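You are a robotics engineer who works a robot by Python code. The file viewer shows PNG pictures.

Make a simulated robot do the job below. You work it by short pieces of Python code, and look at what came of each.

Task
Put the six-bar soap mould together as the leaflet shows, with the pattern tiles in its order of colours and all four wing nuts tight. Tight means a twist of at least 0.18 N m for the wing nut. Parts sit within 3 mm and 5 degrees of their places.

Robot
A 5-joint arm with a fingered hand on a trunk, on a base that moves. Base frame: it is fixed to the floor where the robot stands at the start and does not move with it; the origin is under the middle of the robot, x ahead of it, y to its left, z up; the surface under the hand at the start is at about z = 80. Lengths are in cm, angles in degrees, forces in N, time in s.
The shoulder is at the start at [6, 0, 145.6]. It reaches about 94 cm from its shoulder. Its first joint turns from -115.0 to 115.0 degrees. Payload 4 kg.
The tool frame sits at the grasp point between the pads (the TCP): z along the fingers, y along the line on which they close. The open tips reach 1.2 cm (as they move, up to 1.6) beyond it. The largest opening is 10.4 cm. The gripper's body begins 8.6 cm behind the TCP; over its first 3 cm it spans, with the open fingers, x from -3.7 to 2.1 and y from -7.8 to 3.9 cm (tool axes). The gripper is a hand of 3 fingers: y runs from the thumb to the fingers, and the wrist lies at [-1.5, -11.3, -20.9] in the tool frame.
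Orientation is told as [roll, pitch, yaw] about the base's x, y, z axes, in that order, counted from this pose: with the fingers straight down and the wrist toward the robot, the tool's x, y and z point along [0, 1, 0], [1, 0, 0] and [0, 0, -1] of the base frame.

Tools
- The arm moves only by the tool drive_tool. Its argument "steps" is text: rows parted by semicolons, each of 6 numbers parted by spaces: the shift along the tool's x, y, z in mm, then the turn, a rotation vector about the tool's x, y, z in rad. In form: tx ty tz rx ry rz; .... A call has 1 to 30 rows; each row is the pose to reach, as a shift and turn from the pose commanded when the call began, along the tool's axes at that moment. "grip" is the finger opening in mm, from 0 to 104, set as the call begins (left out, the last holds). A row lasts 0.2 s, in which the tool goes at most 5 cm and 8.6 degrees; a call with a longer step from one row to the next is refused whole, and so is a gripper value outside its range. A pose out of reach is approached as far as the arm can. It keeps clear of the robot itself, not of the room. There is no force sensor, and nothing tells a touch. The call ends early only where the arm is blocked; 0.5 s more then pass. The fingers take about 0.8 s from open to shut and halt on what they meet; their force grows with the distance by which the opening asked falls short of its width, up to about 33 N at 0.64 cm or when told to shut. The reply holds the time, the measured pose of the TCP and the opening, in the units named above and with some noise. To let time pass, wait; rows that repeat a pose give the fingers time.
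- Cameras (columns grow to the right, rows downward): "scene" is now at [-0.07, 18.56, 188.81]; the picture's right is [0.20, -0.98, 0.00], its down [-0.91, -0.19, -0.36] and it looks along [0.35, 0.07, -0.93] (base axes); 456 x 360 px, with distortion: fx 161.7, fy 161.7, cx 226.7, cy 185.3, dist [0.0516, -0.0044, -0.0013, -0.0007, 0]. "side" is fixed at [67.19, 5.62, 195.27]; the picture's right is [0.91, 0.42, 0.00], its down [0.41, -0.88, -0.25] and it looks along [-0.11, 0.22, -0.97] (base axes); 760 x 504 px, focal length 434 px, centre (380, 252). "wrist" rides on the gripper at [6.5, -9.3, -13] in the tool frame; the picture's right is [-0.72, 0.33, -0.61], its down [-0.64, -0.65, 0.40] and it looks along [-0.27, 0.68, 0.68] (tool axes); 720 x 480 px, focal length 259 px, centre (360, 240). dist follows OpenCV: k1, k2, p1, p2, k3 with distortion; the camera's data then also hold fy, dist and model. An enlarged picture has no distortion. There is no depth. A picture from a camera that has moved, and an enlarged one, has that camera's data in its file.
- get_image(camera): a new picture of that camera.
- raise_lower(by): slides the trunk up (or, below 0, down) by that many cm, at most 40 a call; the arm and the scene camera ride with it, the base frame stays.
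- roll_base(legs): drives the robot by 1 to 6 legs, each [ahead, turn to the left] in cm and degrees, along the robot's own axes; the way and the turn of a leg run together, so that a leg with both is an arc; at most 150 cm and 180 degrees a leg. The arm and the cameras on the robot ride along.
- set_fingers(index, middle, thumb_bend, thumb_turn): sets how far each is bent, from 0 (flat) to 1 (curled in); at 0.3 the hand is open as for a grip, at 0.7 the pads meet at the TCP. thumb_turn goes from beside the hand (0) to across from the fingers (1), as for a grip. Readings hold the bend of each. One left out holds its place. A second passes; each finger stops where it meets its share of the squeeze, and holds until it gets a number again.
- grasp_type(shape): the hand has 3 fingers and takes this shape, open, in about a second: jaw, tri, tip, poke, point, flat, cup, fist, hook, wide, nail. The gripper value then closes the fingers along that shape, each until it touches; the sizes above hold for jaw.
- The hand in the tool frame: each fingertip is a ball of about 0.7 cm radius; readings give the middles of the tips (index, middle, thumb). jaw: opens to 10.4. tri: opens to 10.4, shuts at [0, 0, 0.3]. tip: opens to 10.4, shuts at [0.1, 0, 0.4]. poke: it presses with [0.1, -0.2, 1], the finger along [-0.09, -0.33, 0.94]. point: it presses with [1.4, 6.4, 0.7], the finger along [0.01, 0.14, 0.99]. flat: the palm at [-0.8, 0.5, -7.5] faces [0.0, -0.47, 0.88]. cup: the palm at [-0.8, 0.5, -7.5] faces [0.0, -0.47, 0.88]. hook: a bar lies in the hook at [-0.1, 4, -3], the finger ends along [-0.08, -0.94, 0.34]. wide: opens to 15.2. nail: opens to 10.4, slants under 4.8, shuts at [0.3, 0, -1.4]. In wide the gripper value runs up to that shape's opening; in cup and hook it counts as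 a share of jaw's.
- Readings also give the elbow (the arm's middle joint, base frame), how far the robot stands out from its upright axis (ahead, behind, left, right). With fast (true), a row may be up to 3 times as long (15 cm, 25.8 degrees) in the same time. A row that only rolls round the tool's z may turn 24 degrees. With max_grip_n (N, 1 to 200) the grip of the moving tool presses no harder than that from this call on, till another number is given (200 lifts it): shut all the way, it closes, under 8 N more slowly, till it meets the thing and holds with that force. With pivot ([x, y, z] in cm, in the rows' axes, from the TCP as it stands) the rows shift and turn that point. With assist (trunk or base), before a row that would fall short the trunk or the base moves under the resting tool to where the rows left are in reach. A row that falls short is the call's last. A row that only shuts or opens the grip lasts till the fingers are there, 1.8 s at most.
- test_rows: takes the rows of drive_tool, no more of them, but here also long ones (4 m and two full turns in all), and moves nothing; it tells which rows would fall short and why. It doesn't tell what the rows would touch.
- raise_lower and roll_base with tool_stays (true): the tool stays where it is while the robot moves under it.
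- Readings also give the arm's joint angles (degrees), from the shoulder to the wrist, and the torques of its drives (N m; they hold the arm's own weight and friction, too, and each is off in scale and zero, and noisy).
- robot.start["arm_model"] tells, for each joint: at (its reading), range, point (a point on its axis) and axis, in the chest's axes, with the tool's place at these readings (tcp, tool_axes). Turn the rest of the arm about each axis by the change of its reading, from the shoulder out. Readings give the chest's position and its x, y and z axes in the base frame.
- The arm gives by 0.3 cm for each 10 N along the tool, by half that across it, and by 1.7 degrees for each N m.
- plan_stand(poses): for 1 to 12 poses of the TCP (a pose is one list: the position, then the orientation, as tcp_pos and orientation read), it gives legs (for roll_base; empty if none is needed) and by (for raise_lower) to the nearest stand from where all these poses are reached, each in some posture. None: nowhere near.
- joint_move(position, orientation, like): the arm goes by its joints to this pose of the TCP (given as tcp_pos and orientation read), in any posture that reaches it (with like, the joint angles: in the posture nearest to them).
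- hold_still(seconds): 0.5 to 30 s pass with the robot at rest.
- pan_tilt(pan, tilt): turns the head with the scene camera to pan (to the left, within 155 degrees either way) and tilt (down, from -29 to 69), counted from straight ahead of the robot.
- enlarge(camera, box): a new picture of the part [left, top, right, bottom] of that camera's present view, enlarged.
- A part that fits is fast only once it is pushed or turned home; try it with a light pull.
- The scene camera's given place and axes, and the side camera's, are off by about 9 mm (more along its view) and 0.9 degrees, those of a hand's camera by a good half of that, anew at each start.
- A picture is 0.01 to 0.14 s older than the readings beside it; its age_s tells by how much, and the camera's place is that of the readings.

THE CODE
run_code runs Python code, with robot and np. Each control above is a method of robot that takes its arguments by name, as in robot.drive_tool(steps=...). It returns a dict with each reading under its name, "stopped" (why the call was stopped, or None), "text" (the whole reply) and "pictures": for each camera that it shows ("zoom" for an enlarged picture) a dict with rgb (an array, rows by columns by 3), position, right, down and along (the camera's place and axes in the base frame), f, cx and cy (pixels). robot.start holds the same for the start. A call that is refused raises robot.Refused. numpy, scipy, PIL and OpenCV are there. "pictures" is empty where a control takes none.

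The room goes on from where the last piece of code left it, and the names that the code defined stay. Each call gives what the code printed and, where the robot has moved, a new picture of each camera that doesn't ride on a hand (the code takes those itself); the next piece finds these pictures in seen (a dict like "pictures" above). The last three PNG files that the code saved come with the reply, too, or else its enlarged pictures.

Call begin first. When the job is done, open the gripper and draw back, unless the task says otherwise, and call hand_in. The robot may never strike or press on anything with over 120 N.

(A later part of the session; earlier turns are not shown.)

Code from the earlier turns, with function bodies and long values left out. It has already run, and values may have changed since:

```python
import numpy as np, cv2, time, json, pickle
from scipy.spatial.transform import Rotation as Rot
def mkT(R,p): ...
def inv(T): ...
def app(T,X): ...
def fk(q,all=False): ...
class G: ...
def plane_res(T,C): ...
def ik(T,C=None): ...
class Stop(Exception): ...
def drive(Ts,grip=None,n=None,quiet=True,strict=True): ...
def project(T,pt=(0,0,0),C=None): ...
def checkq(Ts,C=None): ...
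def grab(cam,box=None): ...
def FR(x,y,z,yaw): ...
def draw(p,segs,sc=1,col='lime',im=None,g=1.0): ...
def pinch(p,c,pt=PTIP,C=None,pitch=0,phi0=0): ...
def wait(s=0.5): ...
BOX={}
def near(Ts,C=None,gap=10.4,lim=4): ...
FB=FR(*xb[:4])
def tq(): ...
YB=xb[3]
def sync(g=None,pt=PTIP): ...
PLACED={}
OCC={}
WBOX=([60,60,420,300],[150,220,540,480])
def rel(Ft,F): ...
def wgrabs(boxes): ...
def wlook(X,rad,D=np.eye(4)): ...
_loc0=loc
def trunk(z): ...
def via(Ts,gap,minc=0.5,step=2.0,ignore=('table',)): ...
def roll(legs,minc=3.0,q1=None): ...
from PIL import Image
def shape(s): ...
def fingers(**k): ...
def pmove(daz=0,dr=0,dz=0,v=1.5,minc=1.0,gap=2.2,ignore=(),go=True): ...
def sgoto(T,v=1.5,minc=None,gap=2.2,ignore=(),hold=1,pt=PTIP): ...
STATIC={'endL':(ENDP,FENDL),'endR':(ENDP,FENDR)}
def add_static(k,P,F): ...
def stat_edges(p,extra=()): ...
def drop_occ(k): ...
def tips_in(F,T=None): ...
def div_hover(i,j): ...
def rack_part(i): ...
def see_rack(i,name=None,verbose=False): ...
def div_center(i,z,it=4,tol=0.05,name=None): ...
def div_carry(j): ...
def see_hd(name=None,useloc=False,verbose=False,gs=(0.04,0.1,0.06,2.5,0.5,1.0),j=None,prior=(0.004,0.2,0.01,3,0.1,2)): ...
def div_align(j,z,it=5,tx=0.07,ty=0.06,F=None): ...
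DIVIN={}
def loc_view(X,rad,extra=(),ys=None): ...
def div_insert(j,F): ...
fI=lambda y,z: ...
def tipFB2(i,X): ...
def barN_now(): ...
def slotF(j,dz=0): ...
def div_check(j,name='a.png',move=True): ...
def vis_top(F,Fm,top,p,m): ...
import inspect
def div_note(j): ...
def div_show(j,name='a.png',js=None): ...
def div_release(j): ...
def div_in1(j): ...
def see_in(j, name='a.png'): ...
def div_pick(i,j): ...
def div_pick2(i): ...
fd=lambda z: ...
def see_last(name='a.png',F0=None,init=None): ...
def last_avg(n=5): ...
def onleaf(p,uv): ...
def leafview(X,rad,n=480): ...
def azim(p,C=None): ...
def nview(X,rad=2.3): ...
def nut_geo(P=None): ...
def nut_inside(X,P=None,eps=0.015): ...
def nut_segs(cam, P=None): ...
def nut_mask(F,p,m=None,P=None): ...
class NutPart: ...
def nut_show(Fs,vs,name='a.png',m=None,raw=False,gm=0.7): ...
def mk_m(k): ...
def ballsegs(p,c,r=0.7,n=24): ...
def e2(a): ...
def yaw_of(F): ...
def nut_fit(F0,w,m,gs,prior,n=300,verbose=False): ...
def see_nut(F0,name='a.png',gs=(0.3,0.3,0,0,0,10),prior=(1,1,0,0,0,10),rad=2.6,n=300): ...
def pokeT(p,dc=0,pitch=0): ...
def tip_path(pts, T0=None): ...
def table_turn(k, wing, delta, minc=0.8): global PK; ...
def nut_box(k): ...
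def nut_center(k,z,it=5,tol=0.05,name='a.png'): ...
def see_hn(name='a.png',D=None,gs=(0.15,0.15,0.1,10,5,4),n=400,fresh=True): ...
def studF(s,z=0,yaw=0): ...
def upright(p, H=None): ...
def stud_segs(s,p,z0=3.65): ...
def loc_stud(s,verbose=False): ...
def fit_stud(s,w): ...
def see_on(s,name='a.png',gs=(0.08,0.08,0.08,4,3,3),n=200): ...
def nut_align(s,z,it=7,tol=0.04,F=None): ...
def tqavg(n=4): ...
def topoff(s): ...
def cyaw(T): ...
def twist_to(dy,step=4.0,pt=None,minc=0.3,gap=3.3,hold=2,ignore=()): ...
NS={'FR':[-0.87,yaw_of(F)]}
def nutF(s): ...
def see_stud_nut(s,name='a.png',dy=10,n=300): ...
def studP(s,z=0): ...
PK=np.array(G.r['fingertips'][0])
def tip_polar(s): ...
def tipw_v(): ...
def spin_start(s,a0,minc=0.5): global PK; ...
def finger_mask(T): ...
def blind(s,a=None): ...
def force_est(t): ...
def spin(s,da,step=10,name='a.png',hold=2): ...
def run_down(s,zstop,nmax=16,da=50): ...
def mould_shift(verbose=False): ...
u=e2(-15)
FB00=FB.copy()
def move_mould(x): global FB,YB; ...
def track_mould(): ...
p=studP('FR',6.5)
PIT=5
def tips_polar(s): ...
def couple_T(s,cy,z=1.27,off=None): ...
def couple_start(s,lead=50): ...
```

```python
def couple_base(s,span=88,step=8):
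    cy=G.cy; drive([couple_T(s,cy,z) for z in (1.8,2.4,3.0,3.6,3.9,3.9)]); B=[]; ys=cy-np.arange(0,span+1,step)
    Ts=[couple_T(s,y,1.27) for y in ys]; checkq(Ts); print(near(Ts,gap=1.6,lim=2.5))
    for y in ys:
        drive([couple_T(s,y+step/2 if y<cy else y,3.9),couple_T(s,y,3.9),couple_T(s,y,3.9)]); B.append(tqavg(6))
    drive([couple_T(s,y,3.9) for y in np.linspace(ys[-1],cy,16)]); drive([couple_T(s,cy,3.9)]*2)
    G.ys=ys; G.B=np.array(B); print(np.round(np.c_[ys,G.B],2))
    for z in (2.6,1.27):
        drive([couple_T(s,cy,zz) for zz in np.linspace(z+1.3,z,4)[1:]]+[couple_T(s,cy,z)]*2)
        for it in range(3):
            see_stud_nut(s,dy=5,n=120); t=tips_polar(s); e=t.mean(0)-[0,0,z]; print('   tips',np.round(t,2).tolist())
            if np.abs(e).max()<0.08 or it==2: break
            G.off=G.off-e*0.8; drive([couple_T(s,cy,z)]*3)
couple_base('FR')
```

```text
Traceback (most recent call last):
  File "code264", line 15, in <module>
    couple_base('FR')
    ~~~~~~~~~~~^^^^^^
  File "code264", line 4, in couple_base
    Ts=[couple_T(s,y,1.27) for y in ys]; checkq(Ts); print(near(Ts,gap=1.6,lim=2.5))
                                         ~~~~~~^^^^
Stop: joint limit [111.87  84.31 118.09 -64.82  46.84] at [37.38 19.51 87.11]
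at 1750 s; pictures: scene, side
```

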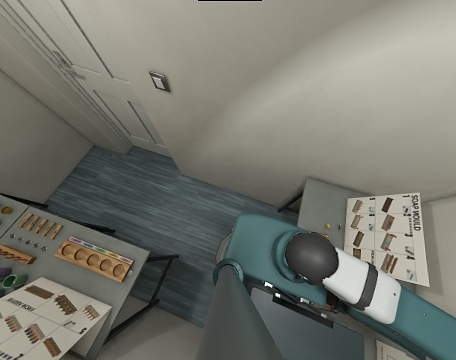

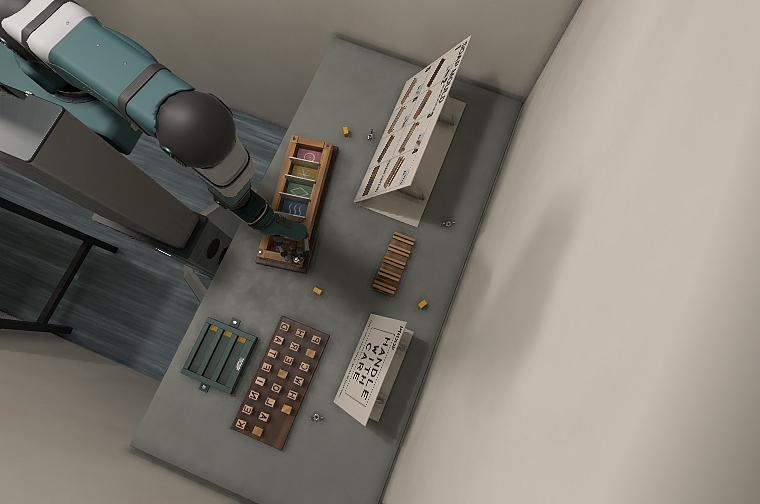

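```python
for y in G.cy-np.arange(0,97,8):
    T=couple_T('FR',y); print(round(y),np.round(ik(T),1),'lean %.0f'%np.degrees(np.arcsin(T[2,0])))
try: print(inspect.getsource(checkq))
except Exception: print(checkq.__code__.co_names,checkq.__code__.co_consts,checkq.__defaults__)
```

```text
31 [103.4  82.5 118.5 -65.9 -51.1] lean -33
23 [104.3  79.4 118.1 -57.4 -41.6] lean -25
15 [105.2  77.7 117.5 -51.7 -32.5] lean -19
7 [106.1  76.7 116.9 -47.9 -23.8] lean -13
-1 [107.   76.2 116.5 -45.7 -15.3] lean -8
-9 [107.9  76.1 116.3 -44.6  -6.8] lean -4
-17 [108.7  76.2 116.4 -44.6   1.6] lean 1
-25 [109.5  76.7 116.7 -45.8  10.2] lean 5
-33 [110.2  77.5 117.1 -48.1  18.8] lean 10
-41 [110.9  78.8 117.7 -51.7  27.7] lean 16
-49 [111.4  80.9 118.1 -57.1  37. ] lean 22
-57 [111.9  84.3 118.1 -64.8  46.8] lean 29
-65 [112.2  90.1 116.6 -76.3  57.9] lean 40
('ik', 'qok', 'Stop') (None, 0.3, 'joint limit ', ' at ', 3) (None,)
at 1750 s; pictures: none, as the robot has not moved
```

```python
pmove(dz=3,minc=0.3,gap=1.6); roll([[-2.5,0]]); trunk(140); print(azim(studP('FR')))
def couple_hover(s,lead=50):
    drive([G.Tc]*3,grip=16,n=200); wait(0.5); tp=np.array(G.r['fingertips']); G.pt=(tp[0]+tp[2])/2; print('tips',tp[[0,2]].tolist())
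    az=azim(studP(s)); cy=az+(NS[s][1]+lead-az+90)%180-90; G.cy=cy; G.off=np.zeros(3); print('az %.1f cy %.1f'%(az,cy))
    via([couple_T(s,cy,6.5)],gap=1.6,step=2); sync(pt=G.pt); sgoto(couple_T(s,cy,3.9),v=1.2,minc=0.3,gap=1.6,pt=G.pt,hold=2)
    see_stud_nut(s,dy=5,n=120); e=tips_polar(s).mean(0)-[0,0,3.9]; G.off=G.off-e*0.8
def couple_base(s,span=88,step=8):
    cy=G.cy; B=[]; ys=cy-np.arange(0,span+1,step)
    Ts=[couple_T(s,y,1.27) for y in ys]; checkq(Ts); nr=near(Ts,gap=1.6,lim=2.5); print(nr)
    if min([v for k,v in nr.items() if not k.startswith(('stud'+s,'end','bar','on'+s))]+[9])<0.5: raise Stop('tight')
    for y in ys:
        drive([couple_T(s,y+step/2 if y<cy else y,3.9),couple_T(s,y,3.9),couple_T(s,y,3.9)]); B.append(tqavg(6))
    drive([couple_T(s,y,3.9) for y in np.linspace(ys[-1],cy,20)]); drive([couple_T(s,cy,3.9)]*2)
    G.ys=ys; G.B=np.array(B); print(np.round(np.c_[ys,G.B],2))
def couple_down(s):
    cy=G.cy
    for z in (2.6,1.27):
        drive([couple_T(s,cy,zz) for zz in np.linspace(z+1.3,z,4)[1:]]+[couple_T(s,cy,z)]*2)
        for it in range(3):
            see_stud_nut(s,dy=5,n=120); t=tips_polar(s); e=t.mean(0)-[0,0,z]; print('   tips',np.round(t,2).tolist())
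            if np.abs(e).max()<0.08 or it==2: break
            G.off=G.off-e*0.8; drive([couple_T(s,cy,z)]*3)
couple_hover('FR',lead=49); couple_base('FR',span=88); couple_down('FR')
```

```text
pmove {'studFR': 1.8, 'endR': 3.2, 'barF': 3.2}
legs [[-2.5, 0.0]] margins {'right': 24.8, 'left': 30.8, 'table': 3.4, 't2': 26.6, 'leg': 23.8} q1 103 arm {'studNR': 6.0, 'studFR': 6.0, 'endR': 6.5, 'barN': 7.1, 'barF': 6.9}
base [-0.34 20.01 93.4 ]
-9.502642878848182
tips [[0.03, 1.48, 0.36], [0.03, -1.6, 0.29]]
az -9.5 cy 30.2
via {}
sgoto {'studFR': 1.6}
  nut on FR rel [-0.01 -0.07 -1.36] z on axis -1.325 yaw -18.9 sc 1.84
{'studFR': 0.3, 'endR': 0.3, 'barF': 0.3}
[[ 30.19  -1.16 -11.72   0.06  -0.45   0.08]
 [ 22.19  -1.42 -12.14  -0.72  -0.5    0.14]
 [ 14.19  -1.44 -12.57   0.03  -0.44   0.02]
 [  6.19  -1.09 -12.29  -0.82  -0.4    0.08]
 [ -1.81  -1.79 -12.15  -0.17  -0.46   0.09]
 [ -9.81  -1.53 -12.51  -0.89  -0.38   0.08]
 [-17.81  -1.09 -12.02  -0.26  -0.45   0.09]
 [-25.81  -1.09 -11.67  -0.64  -0.53   0.06]
 [-33.81  -2.09 -11.39  -0.62  -0.33   0.09]
 [-41.81  -1.46 -11.81   0.25  -0.51   0.08]
 [-49.81  -0.92 -11.78   0.37  -0.51  -0.02]
 [-57.81  -1.97 -10.84   0.15  -0.55   0.12]]
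  nut on FR rel [-0.07 -0.02 -1.28] z on axis -1.308 yaw -18.8 sc 1.90
   tips [[1.31, 0.71, 2.37], [-1.42, -0.69, 2.64]]
  nut on FR rel [-0.06 -0.02 -1.29] z on axis -1.313 yaw -18.8 sc 1.88
   tips [[1.35, 0.6, 2.46], [-1.38, -0.8, 2.74]]
  nut on FR rel [-0.06 -0.03 -1.29] z on axis -1.317 yaw -18.8 sc 1.91
   tips [[1.31, 0.69, 2.45], [-1.42, -0.71, 2.73]]
  nut on FR rel [ 0.03 -0.09 -1.37] z on axis -1.314 yaw -18.7 sc 1.83
   tips [[1.3, 0.73, 1.27], [-1.43, -0.67, 1.55]]
  nut on FR rel [-0.01 -0.07 -1.33] z on axis -1.311 yaw -18.7 sc 1.85
   tips [[1.42, 0.74, 1.16], [-1.31, -0.66, 1.43]]
at 1776 s; pictures: scene, side, a.png
```

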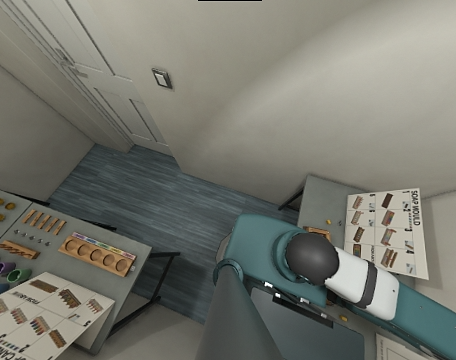

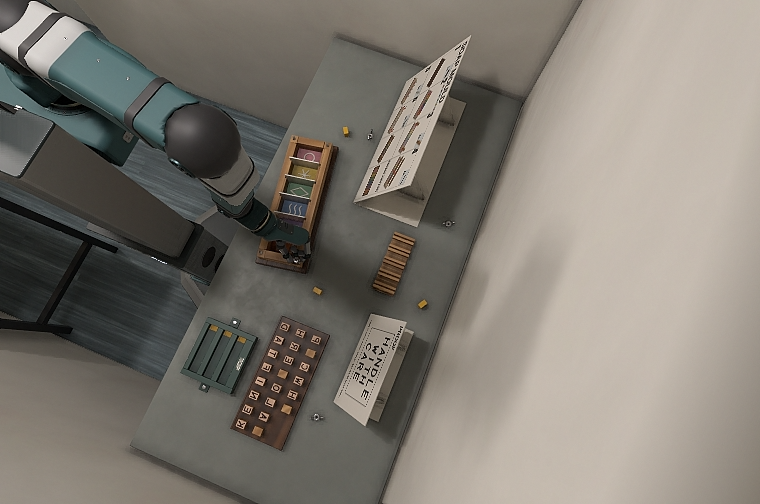

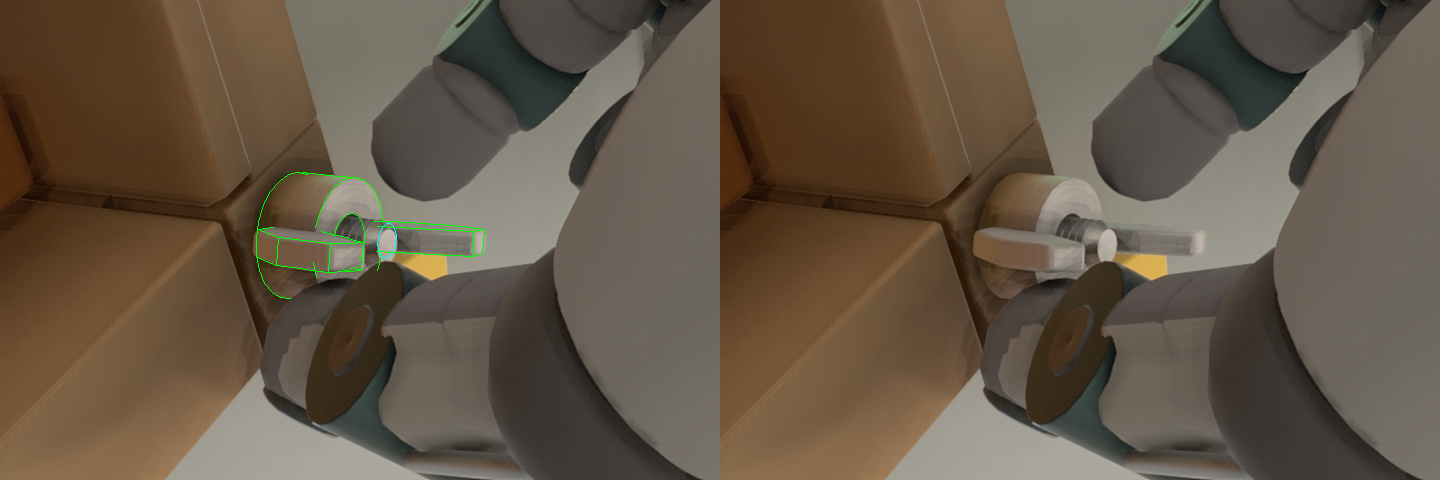

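```python
def wrench(t,p):
    # force (N) and twist about the vertical (N m) that the hand puts on the nut, from the drives' extra torques
    q=np.array(ik(project(G.Tc)),float); T0=fk(q); pl=app(inv(T0),p); J=[]
    for k in range(5):
        qq=q.copy(); qq[k]+=0.1; T1=fk(qq); dp=(app(T1,pl)-p)/100/np.radians(0.1); w_=Rot.from_matrix(T1[:3,:3]@T0[:3,:3].T).as_rotvec()/np.radians(0.1); J.append(list(dp)+[w_[2]])
    J=np.array(J); sg=np.array([0.35,0.45,0.4,0.07,0.04]); A=np.vstack([J/sg[:,None],np.diag([1/5,1/5,1/6,1/2.])]); b=np.r_[t/sg,np.zeros(4)]
    x=np.linalg.lstsq(A,b,rcond=None)[0]; G.sd=np.sqrt(np.diag(np.linalg.inv(A.T@A))); G.J=J; return x
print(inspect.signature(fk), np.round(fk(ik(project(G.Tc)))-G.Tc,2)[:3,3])
TWL=[]
def base_at(y):
    return np.array([np.polyval(np.polyfit(G.ys,G.B[:,k],2 if k in (1,2) else 0),y) for k in range(5)])
def couple_step(s,da=8):
    y=G.cy-da; drive([couple_T(s,G.cy-da/2),couple_T(s,y),couple_T(s,y)]); G.cy=y
    t=tqavg(4)-base_at(y); x=wrench(t,studP(s,-0.05)); y0=NS[s][1]; NS[s][1]-=da*0.4
    see_stud_nut(s,dy=max(8,da),n=200); tp=tips_polar(s); Fn=FR(0,0,0,NS[s][1]); tn=app(inv(Fn),tp)
    print('  cy %.0f nut %.1f | twist %.3f force %s | roll %.2f q1 %.2f | tips in nut %s'%(y,NS[s][1],-x[3],np.round(x[:3],1),t[4],t[0],np.round(tn,2).tolist())); TWL.append((s,y,NS[s][1],-x[3],t[4])); G.tn=tn; return -x[3]
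for k in range(5):
    tw=couple_step('FR')
    if tw>0.3: break
print(G.sd,np.round(G.J,3)); track_mould()
```

```text
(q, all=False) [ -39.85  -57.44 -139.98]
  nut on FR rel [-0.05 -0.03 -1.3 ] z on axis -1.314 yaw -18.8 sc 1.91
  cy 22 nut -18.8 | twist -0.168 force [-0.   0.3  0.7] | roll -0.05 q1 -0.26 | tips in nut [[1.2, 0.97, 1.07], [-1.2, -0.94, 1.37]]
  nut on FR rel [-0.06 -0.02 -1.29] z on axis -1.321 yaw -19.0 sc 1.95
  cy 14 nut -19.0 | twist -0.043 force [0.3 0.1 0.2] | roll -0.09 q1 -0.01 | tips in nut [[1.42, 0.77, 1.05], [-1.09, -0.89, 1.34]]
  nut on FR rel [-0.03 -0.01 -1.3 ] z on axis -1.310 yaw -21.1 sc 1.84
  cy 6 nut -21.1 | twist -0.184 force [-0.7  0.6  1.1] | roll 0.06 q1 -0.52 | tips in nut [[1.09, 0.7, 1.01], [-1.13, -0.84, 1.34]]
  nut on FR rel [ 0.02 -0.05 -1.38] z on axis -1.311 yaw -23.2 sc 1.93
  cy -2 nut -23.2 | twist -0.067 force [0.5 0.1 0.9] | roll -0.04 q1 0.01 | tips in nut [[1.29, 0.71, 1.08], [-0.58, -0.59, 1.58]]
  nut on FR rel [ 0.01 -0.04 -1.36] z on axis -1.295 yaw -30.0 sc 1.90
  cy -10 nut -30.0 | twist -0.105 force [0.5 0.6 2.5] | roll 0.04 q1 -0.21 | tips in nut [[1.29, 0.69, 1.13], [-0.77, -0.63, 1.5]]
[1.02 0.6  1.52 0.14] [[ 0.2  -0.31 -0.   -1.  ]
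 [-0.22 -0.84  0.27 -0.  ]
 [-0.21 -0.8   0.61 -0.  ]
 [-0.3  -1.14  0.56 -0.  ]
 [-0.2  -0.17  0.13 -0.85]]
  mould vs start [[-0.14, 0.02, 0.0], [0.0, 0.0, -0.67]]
at 1781 s; pictures: scene, side, a.png
```

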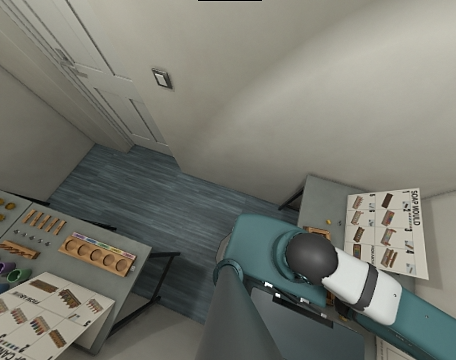

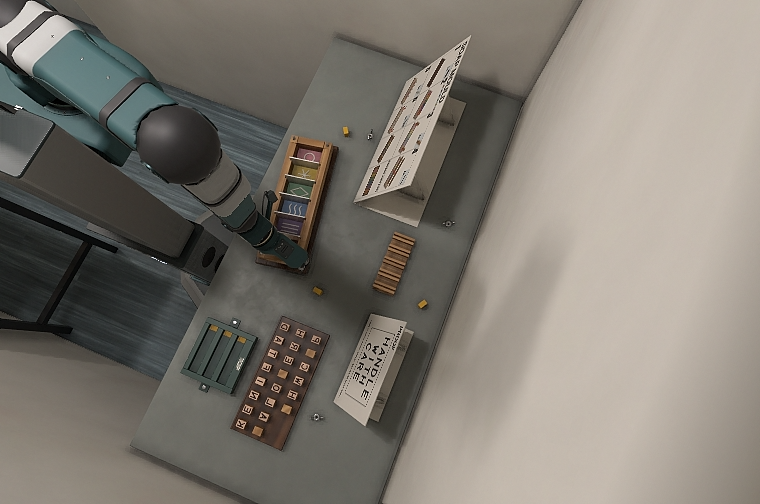

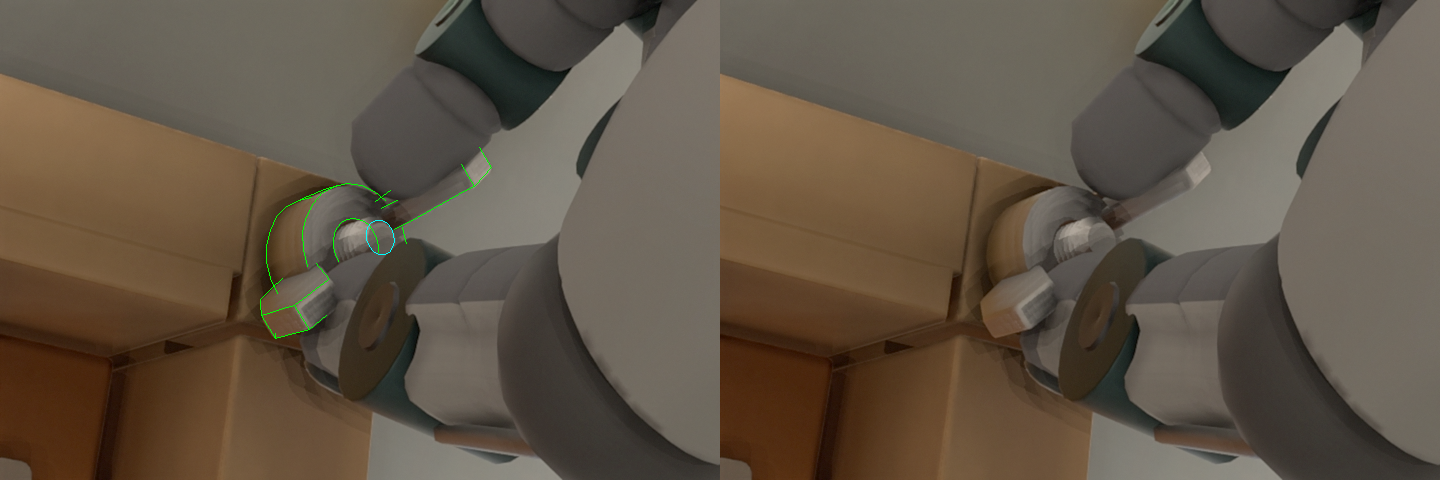

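```python
def wrench(t,p):
    q=np.array(ik(project(G.Tc)),float); T0=G.C@fk(q); pl=app(inv(T0),p); J=[]
    for k in range(5):
        qq=q.copy(); qq[k]+=0.1; T1=G.C@fk(qq); dp=(app(T1,pl)-p)/100/np.radians(0.1); w_=Rot.from_matrix(T1[:3,:3]@T0[:3,:3].T).as_rotvec()/np.radians(0.1); J.append(list(dp)+[w_[2]])
    J=np.array(J); sg=np.array([0.35,0.45,0.4,0.07,0.04]); A=np.vstack([J/sg[:,None],np.diag([1/5,1/5,1/6,1/2.])]); b=np.r_[t/sg,np.zeros(4)]
    x=np.linalg.lstsq(A,b,rcond=None)[0]; G.sd=np.sqrt(np.diag(np.linalg.inv(A.T@A))); G.J=J; return x
R=[]
for k in range(6): wait(0.5); R.append(tq()); print(G.r['fingertips'],G.r['bend'],G.r['finger_gap'],np.round(R[-1],2))
t=np.mean(R,0)-base_at(G.cy); print(np.round(t,3),np.round(wrench(t,studP('FR',-0.05)),3),np.round(G.sd,2)); print(np.round(G.J,3))
F=see_stud_nut('FR',dy=5)
```

```text
[[0.11, 1.3, 0.4], [-0.9, -0.27, -5.1], [-0.41, -1.23, 0.15]] [0.65, 0.95, 0.65, 1.0] 1.19 [ -0.88 -11.73   0.18  -0.11   0.08]
[[0.11, 1.3, 0.4], [-0.86, -0.31, -4.88], [-0.36, -1.3, 0.33]] [0.65, 0.94, 0.66, 1.0] 1.24 [ -1.21 -11.14   0.    -0.15   0.17]
[[0.11, 1.3, 0.4], [-0.86, -0.31, -4.88], [-0.36, -1.3, 0.33]] [0.65, 0.94, 0.66, 1.0] 1.24 [ -0.55 -11.44   0.03  -0.23   0.1 ]
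[[0.11, 1.3, 0.4], [-0.86, -0.31, -4.88], [-0.38, -1.54, 0.23]] [0.65, 0.94, 0.66, 1.0] 1.24 [ -0.68 -12.37  -0.39  -0.24   0.08]
[[0.11, 1.3, 0.4], [-0.86, -0.31, -4.88], [-0.38, -1.54, 0.23]] [0.65, 0.94, 0.66, 1.0] 1.24 [ -0.53 -11.6   -0.26  -0.22   0.05]
[[0.11, 1.3, 0.4], [-0.86, -0.31, -4.88], [-0.38, -1.54, 0.23]] [0.65, 0.94, 0.66, 1.0] 1.24 [ -0.72 -11.71  -0.49  -0.2    0.12]
[0.66 0.54 0.41 0.27 0.02] [-1.11 -1.22 -0.68 -0.11] [0.7  0.8  1.59 0.06]
[[-0.06 -0.38  0.   -1.  ]
 [-0.52  0.11 -0.38 -0.  ]
 [-0.56  0.12 -0.04 -0.  ]
 [-0.22  0.04 -0.09 -0.  ]
 [ 0.02  0.04  0.01 -0.85]]
  nut on FR rel [ 0.02 -0.05 -1.38] z on axis -1.301 yaw -30.2 sc 1.85
at 1784 s; pictures: scene, side, a.png
```

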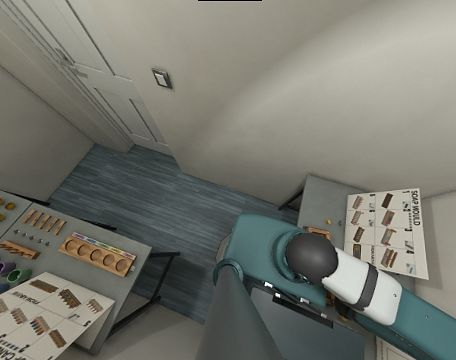

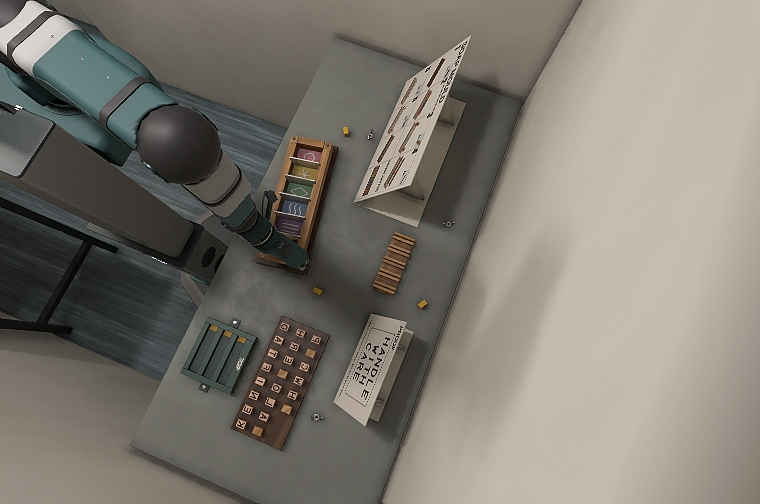

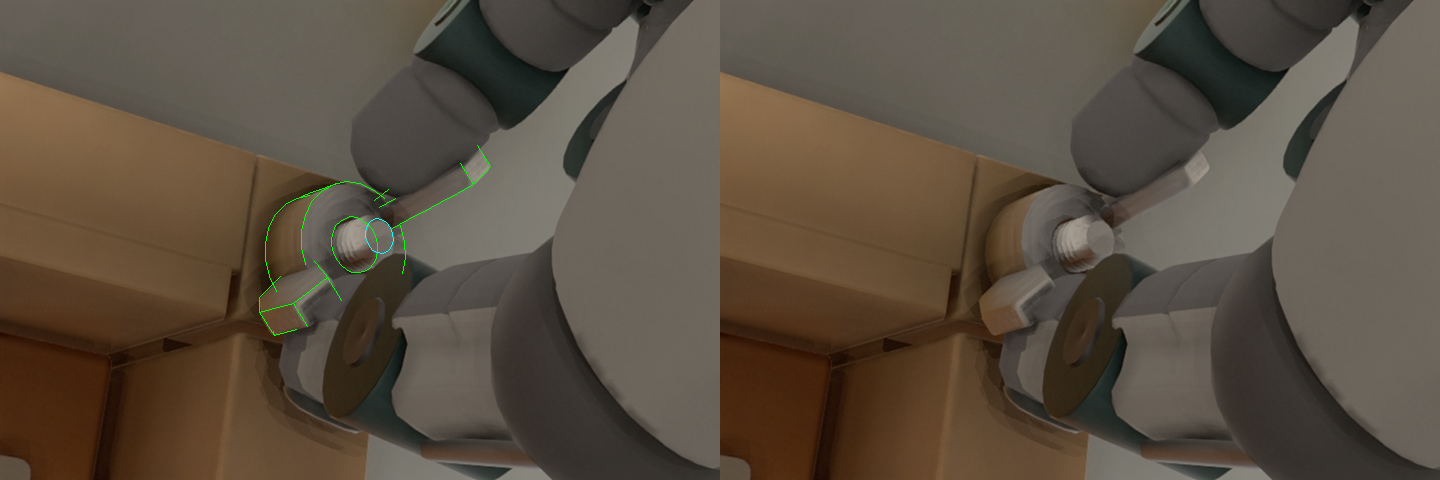

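```python
def couple_step(s,da=8,grip=None):
    tp=np.array(G.r['fingertips']); mid=(tp[0]+tp[2])/2; G.pt[0]=0.5*G.pt[0]+0.5*mid[0]
    y=G.cy-da; drive([couple_T(s,G.cy-da/2),couple_T(s,y),couple_T(s,y)],grip=grip); G.cy=y
    R=[tq()]
    for k in range(3): wait(0.5); R.append(tq())
    t=np.mean(R,0)-base_at(y); x=wrench(t,studP(s,-0.05)); y0=NS[s][1]; NS[s][1]-=da*0.4
    see_stud_nut(s,dy=max(8,da),n=200); tp=tips_polar(s); Fn=FR(0,0,0,NS[s][1]); tn=app(inv(Fn),tp); ft=np.array(G.r['fingertips'])
    print('  cy %.0f nut %.1f | twist %.3f force %s | roll %.2f q1 %.2f | tips in nut %s | x %.2f %.2f'%(y,NS[s][1],-x[3],np.round(x[:3],1),t[4],t[0],np.round(tn,2).tolist(),ft[0,0],ft[2,0])); TWL.append((s,y,NS[s][1],-x[3],t[4],ft[2,0])); G.tn=tn; return -x[3]
TWL=[]
for k in range(4):
    tw=couple_step('FR',grip=20 if k==0 else None)
    if tw>0.32 or np.abs(G.tn[:,0]).max()>1.65 or np.abs(G.tn[:,1]).min()<0.35: break
track_mould()
```

```text
nut on FR rel [ 0.01 -0.08 -1.41] z on axis -1.288 yaw -39.7 sc 1.97
  cy -18 nut -39.7 | twist 0.143 force [0.9 3.3 0.2] | roll 0.25 q1 -1.19 | tips in nut [[0.74, 0.6, 1.35], [-0.51, -0.48, 1.58]] | x 0.17 -0.35
  nut on FR rel [ 0.01 -0.07 -1.42] z on axis -1.307 yaw -39.8 sc 1.88
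  cy -26 nut -39.8 | twist 0.111 force [-1.   4.2 -2.3] | roll 0.15 q1 -1.47 | tips in nut [[1.58, 0.61, 1.18], [-0.57, -0.58, 1.56]] | x 0.06 -0.52
  nut on FR rel [-0.01 -0.04 -1.35] z on axis -1.298 yaw -44.1 sc 1.87
  cy -34 nut -44.1 | twist 0.129 force [-0.3  5.6 -1.5] | roll 0.20 q1 -2.02 | tips in nut [[1.84, 0.61, 1.19], [-0.7, -0.74, 1.62]] | x 0.05 -0.70
  mould vs start [[-0.14, 0.02, 0.0], [0.0, 0.0, -0.67]]
at 1792 s; pictures: scene, side, a.png
```

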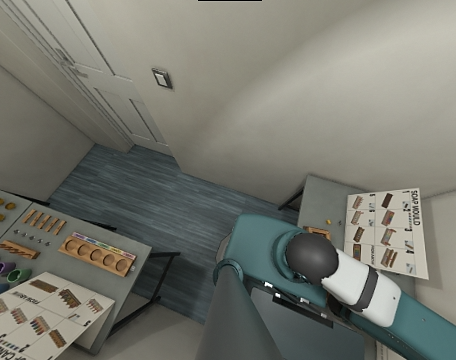

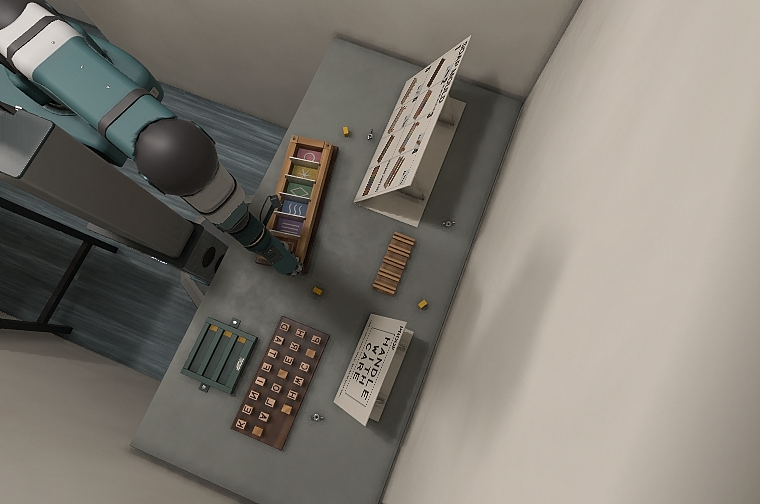

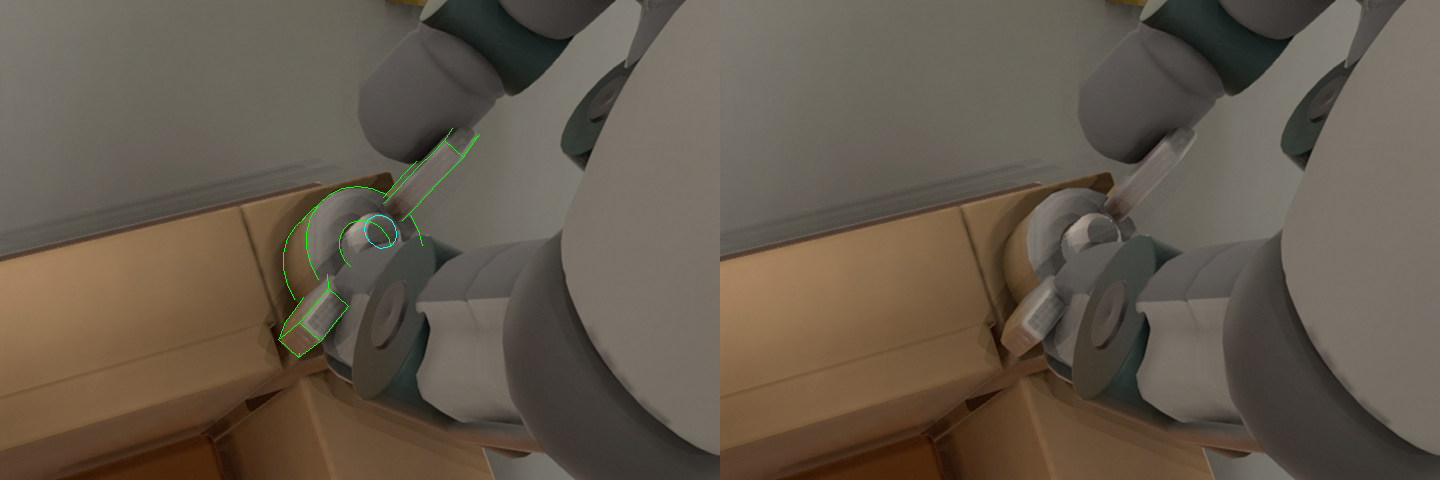

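```python
s='FR'
for y in (G.cy+8,G.cy+16,G.cy+24,G.cy+32,G.cy+36): drive([couple_T(s,y)]); 
G.cy+=36; drive([couple_T(s,G.cy,z) for z in (1.3,1.6,2.2,3,4,5.5,7,8.5,10,10)]); wait(0.5); print(G.r['fingertips'])
track_mould()
shape('jaw'); wait(0.5); print(G.r['fingertips'],G.r['bend'])
fingers(thumb_bend=0.0); fingers(thumb_turn=0.1); print(G.r['fingertips'],G.r['bend'])
FT=[]
for i_,m_ in ((0.0,0.1),(0.1,0.2),(0.2,0.3),(0.3,0.4),(0.4,0.5),(0.4,0.6),(0.45,0.68)):
    fingers(index=i_,middle=m_); wait(0.5); print(i_,m_,G.r['fingertips'],G.r['bend']); FT.append((i_,m_,G.r['fingertips']))
```

```text
Traceback (most recent call last):
  File "code270", line 3, in <module>
    for y in (G.cy+8,G.cy+16,G.cy+24,G.cy+32,G.cy+36): drive([couple_T(s,y)]);
                                                       ~~~~~^^^^^^^^^^^^^^^^^
Refused: row 1 steps farther than a row can; nothing moved
at 1792 s; pictures: scene, side
```

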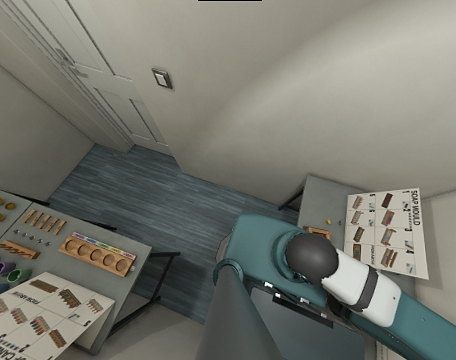

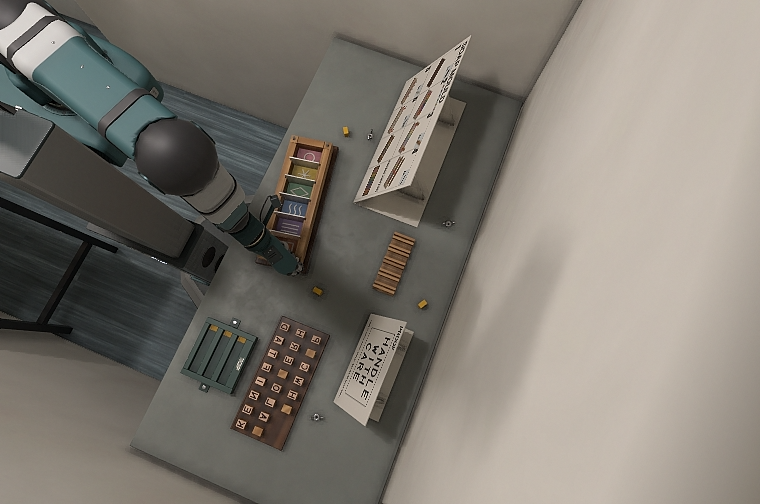

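```python
s='FR'
drive([couple_T(s,G.cy+d) for d in np.arange(4,41,4)])
G.cy+=40; drive([couple_T(s,G.cy,z) for z in (1.3,1.6,2.2,3,4,5.5,7,8.5,10,10)]); wait(0.5); print(G.r['fingertips'])
track_mould()
shape('jaw'); wait(0.5); print(G.r['fingertips'],G.r['bend'])
fingers(thumb_bend=0.0); fingers(thumb_turn=0.1); print(G.r['fingertips'],G.r['bend'])
FT=[]
for i_,m_ in ((0.0,0.1),(0.1,0.2),(0.2,0.3),(0.3,0.4),(0.4,0.5),(0.4,0.6),(0.45,0.68)):
    fingers(index=i_,middle=m_); wait(0.5); print(i_,m_,G.r['fingertips'],G.r['bend']); FT.append((i_,m_,G.r['fingertips']))
```

```text
[[-0.02, 1.66, 0.38], [-0.77, -0.36, -4.73], [0.05, -1.77, 0.3]]
  mould vs start [[-0.14, 0.02, 0.0], [0.0, 0.0, -0.67]]
[[0.61, 5.9, 0.24], [-1.1, 5.93, 0.39], [0.08, -5.89, 0.19]] [0.31, 0.3, 0.34, 0.97]
[[0.61, 5.9, 0.24], [-1.1, 5.93, 0.39], [5.89, -7.66, -2.32]] [0.31, 0.3, 0.0, 0.62]
0.0 0.1 [[1.01, 9.61, -2.39], [-1.1, 9.3, -0.88], [10.32, -5.35, -7.61]] [0.0, 0.1, 0.0, 0.15]
0.1 0.2 [[0.91, 8.68, -1.39], [-1.09, 7.55, 0.11], [10.32, -5.35, -7.61]] [0.1, 0.2, 0.0, 0.15]
0.2 0.3 [[0.74, 7.25, -0.42], [-1.12, 5.97, 0.4], [10.32, -5.35, -7.61]] [0.2, 0.3, 0.0, 0.15]
0.3 0.4 [[0.62, 5.85, 0.35], [-1.08, 4.63, 0.38], [10.32, -5.35, -7.61]] [0.31, 0.4, 0.0, 0.15]
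0.4 0.5 [[0.53, 4.61, 0.36], [-1.05, 3.37, 0.44], [10.32, -5.35, -7.61]] [0.4, 0.5, 0.0, 0.15]
0.4 0.6 [[0.53, 4.61, 0.36], [-1.08, 2.09, 0.39], [10.32, -5.35, -7.61]] [0.4, 0.6, 0.0, 0.15]
0.45 0.68 [[0.6, 4.03, 0.44], [-1.1, 0.99, 0.45], [10.23, -5.35, -7.7]] [0.45, 0.68, 0.0, 0.15]
at 1812 s; pictures: scene, side, 4071_zoom.png, 4072_zoom.png
```

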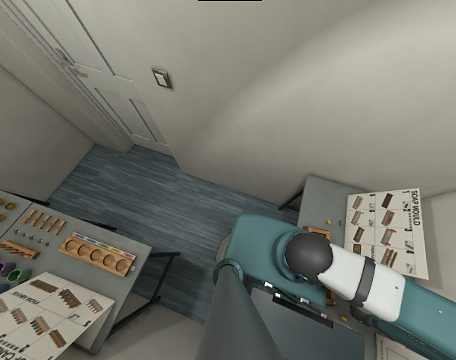

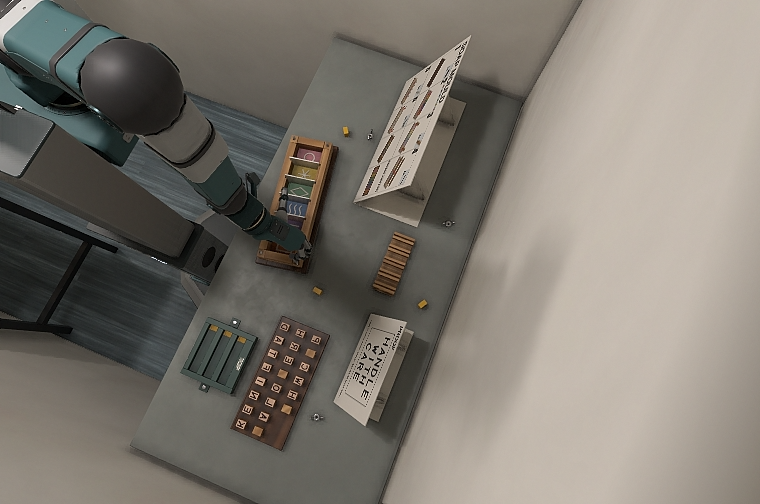

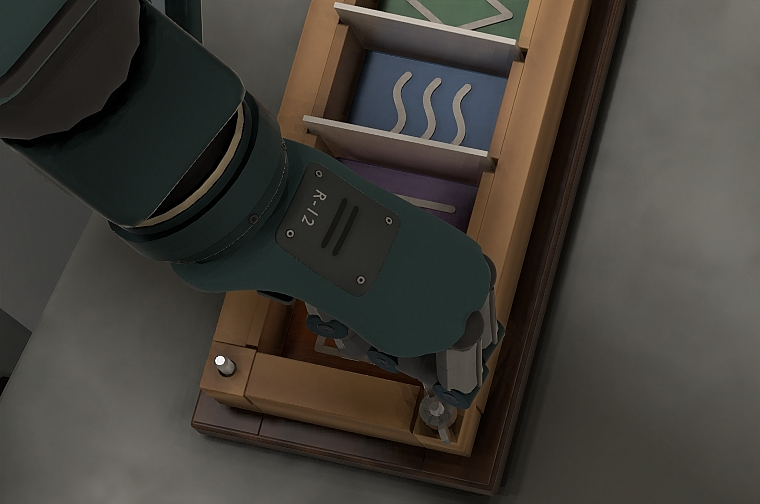

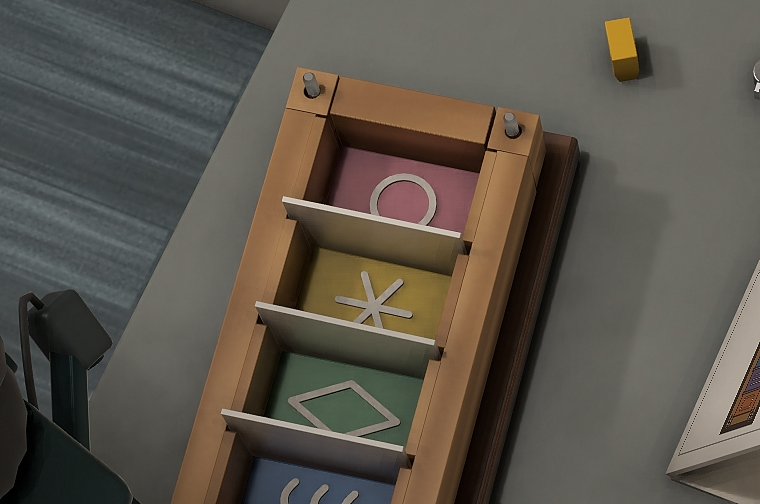

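```python
fingers(index=0.14,middle=0.29); wait(0.5); ft=np.array(G.r['fingertips']); print(ft,G.r['bend'])
q=np.array(ik(project(G.Tc)),float); T0=fk(q); q2=q.copy(); q2[4]+=1; AX=Rot.from_matrix(T0[:3,:3].T@fk(q2)[:3,:3]).as_rotvec(); AX/=np.linalg.norm(AX); print('axis',AX)
AXd=AX*np.sign(AX[2])
def vertR(psi):
    # tool axes with the last joint's axis upright; psi is the heading of the tool's y
    z=-AXd; x=np.array([0,1,0.])-AXd*AXd[1]; x/=np.linalg.norm(x); y=np.cross(z,x); B=np.array([x,y,z])
    return Rot.from_euler('z',psi,degrees=True).as_matrix()@B
d=vertR(0)@(ft[0]-ft[1]); print('tips line',d,np.degrees(np.arctan2(d[1],d[0])),np.linalg.norm(d))
G.pt=(ft[0]+ft[1])/2
def forkT(p,psi): R=vertR(psi); return mkT(R,p-R@G.pt)
for psi in (160,120,60,0,-60,-120,-170):
    T=forkT(studP('FR',-0.05),psi)
    try: print(psi,np.round(ik(T),1),np.round(plane_res(T,G.C),4),np.round(app(project(T,G.pt),G.pt)-app(T,G.pt),3),np.round(app(T,[6.5,-9.3,-13]),1),np.round(app(T,ft[2]),1))
    except Exception as e: print(psi,repr(e))
v=grab('wrist'); wgrabs(WBOX[:1]); w=wlook(app(G.Tp,G.pt),4)
Image.fromarray(np.hstack([np.array(draw(v,[],g=0.7))[:480,:720],np.array(draw(w,ballsegs(w,app(G.Tp,ft[0]))+ballsegs(w,app(G.Tp,ft[1])),g=0.7))])).save('a.png')
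```

```text
[[ 0.76  7.82 -0.7 ]
 [-1.15  6.19  0.38]
 [10.23 -5.35 -7.7 ]] [0.15, 0.28, 0.0, 0.15]
axis [ 0.12 -0.    0.99]
tips line [1.63 2.02 0.86] 51.20485943021821 2.733386178350947
160 [ 107.3   91.8   54.5   70.6 -179.2] 0.155 [0. 0. 0.] [50.   6.4 98.9] [45.2  4.9 93.2]
120 [ 119.6   85.6   71.1   53.1 -155.2] 0.4125 [0. 0. 0.] [38.5  1.4 98.9] [33.8  3.3 93.2]
60 [ 131.4   78.   105.9   -4.3 -100.3] 0.6128 [0. 0. 0.] [22.1  9.6 98.9] [21.5 14.6 93.2]
0 [108.4  82.8 126.3 -66.7 -16. ] 0.0691 [0. 0. 0.] [21.  27.8 98.9] [25.  30.9 93.2]
-60 [ 74.4  78.1 112.1 -12.1  76. ] -0.6123 [0. 0. 0.] [36.2 37.9 98.9] [40.9 36.  93.2]
-120 [ 82.6  83.4  78.1  49.  134.9] -0.3993 [0. 0. 0.] [52.6 29.8 98.9] [53.3 24.8 93.2]
-170 [ 97.6  91.6  55.   71.  164.6] -0.0602 [0. 0. 0.] [54.9 14.5 98.9] [51.5 10.8 93.2]
at 1813 s; pictures: scene, side, a.png
```

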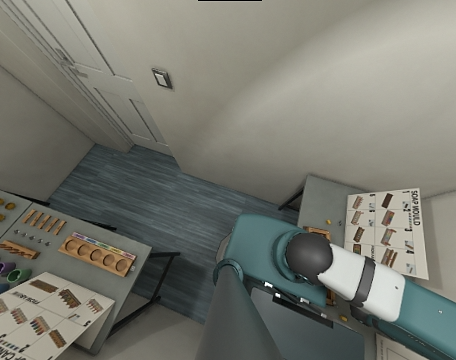

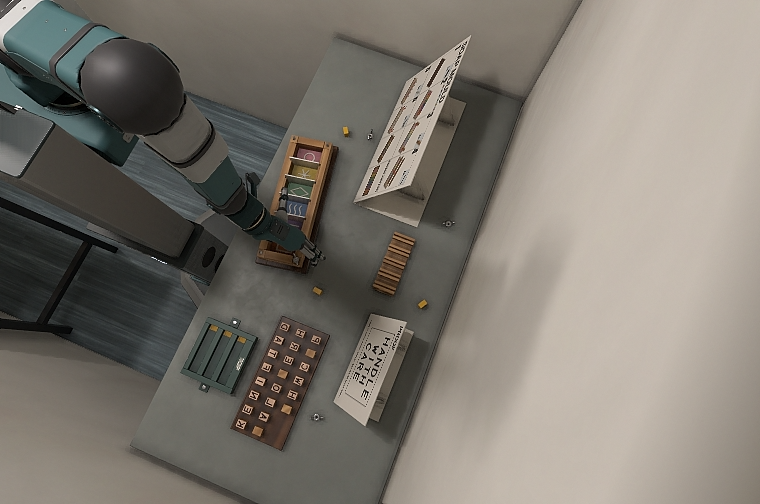

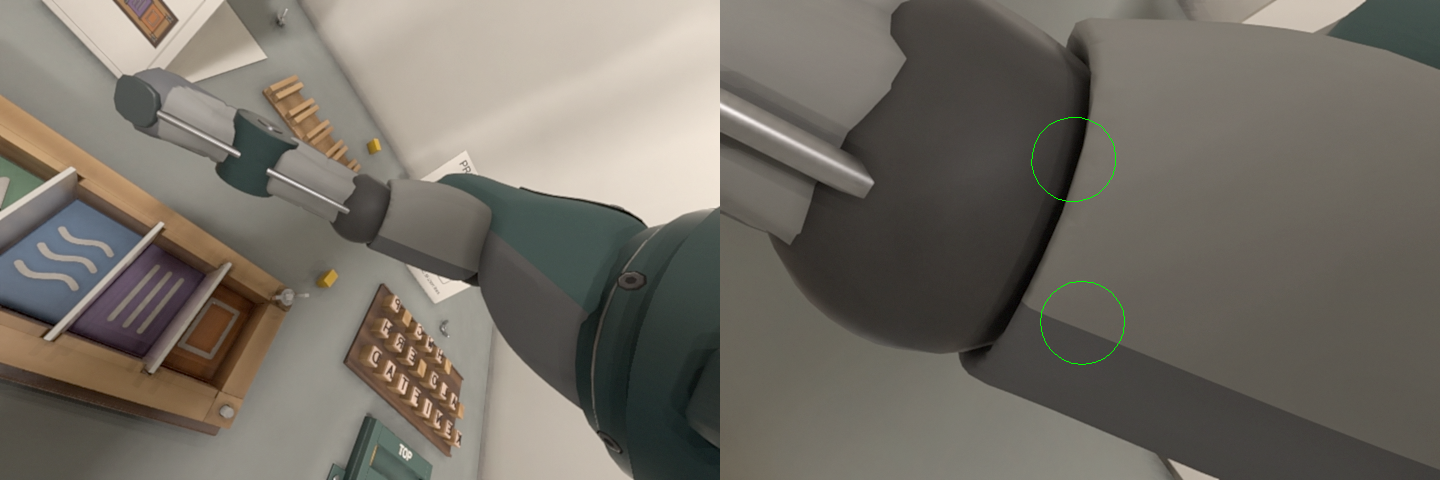

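```python
fingers(thumb_turn=1.0); fingers(thumb_bend=0.3,index=0.13,middle=0.3); wait(1.0); ft=np.array(G.r['fingertips']); print(ft,G.r['bend'])
q=np.array(ik(project(G.Tc)),float); T0=G.C@fk(q); q2=q.copy(); q2[4]+=1; T1=G.C@fk(q2); print(q,np.round(T0-G.Tc,3))
AX=Rot.from_matrix(T0[:3,:3].T@T1[:3,:3]).as_rotvec(); print(AX); AX/=np.linalg.norm(AX); print('axis',AX)
v=grab('wrist'); wgrabs(WBOX[:1]); G.pt=(ft[0]+ft[1])/2; w=wlook(app(G.Tp,G.pt),4)
Image.fromarray(np.hstack([np.array(draw(v,[],g=0.7))[:480,:720],np.array(draw(w,ballsegs(w,app(G.Tp,ft[0]))+ballsegs(w,app(G.Tp,ft[1])),g=0.7))])).save('a.png')
```

```text
[[ 0.85  7.87 -0.79]
 [-1.15  5.87  0.41]
 [-0.02 -6.04  0.18]] [0.15, 0.3, 0.34, 0.97]
Traceback (most recent call last):
  File "code273", line 3, in <module>
    q=np.array(ik(project(G.Tc)),float); T0=G.C@fk(q); q2=q.copy(); q2[4]+=1; T1=G.C@fk(q2); print(q,np.round(T0-G.Tc,3))
                                                ~~^^^
ValueError: Expected `rot_vec` to have shape (3,) or (N, 3), got ()
at 1817 s; pictures: scene, side
```

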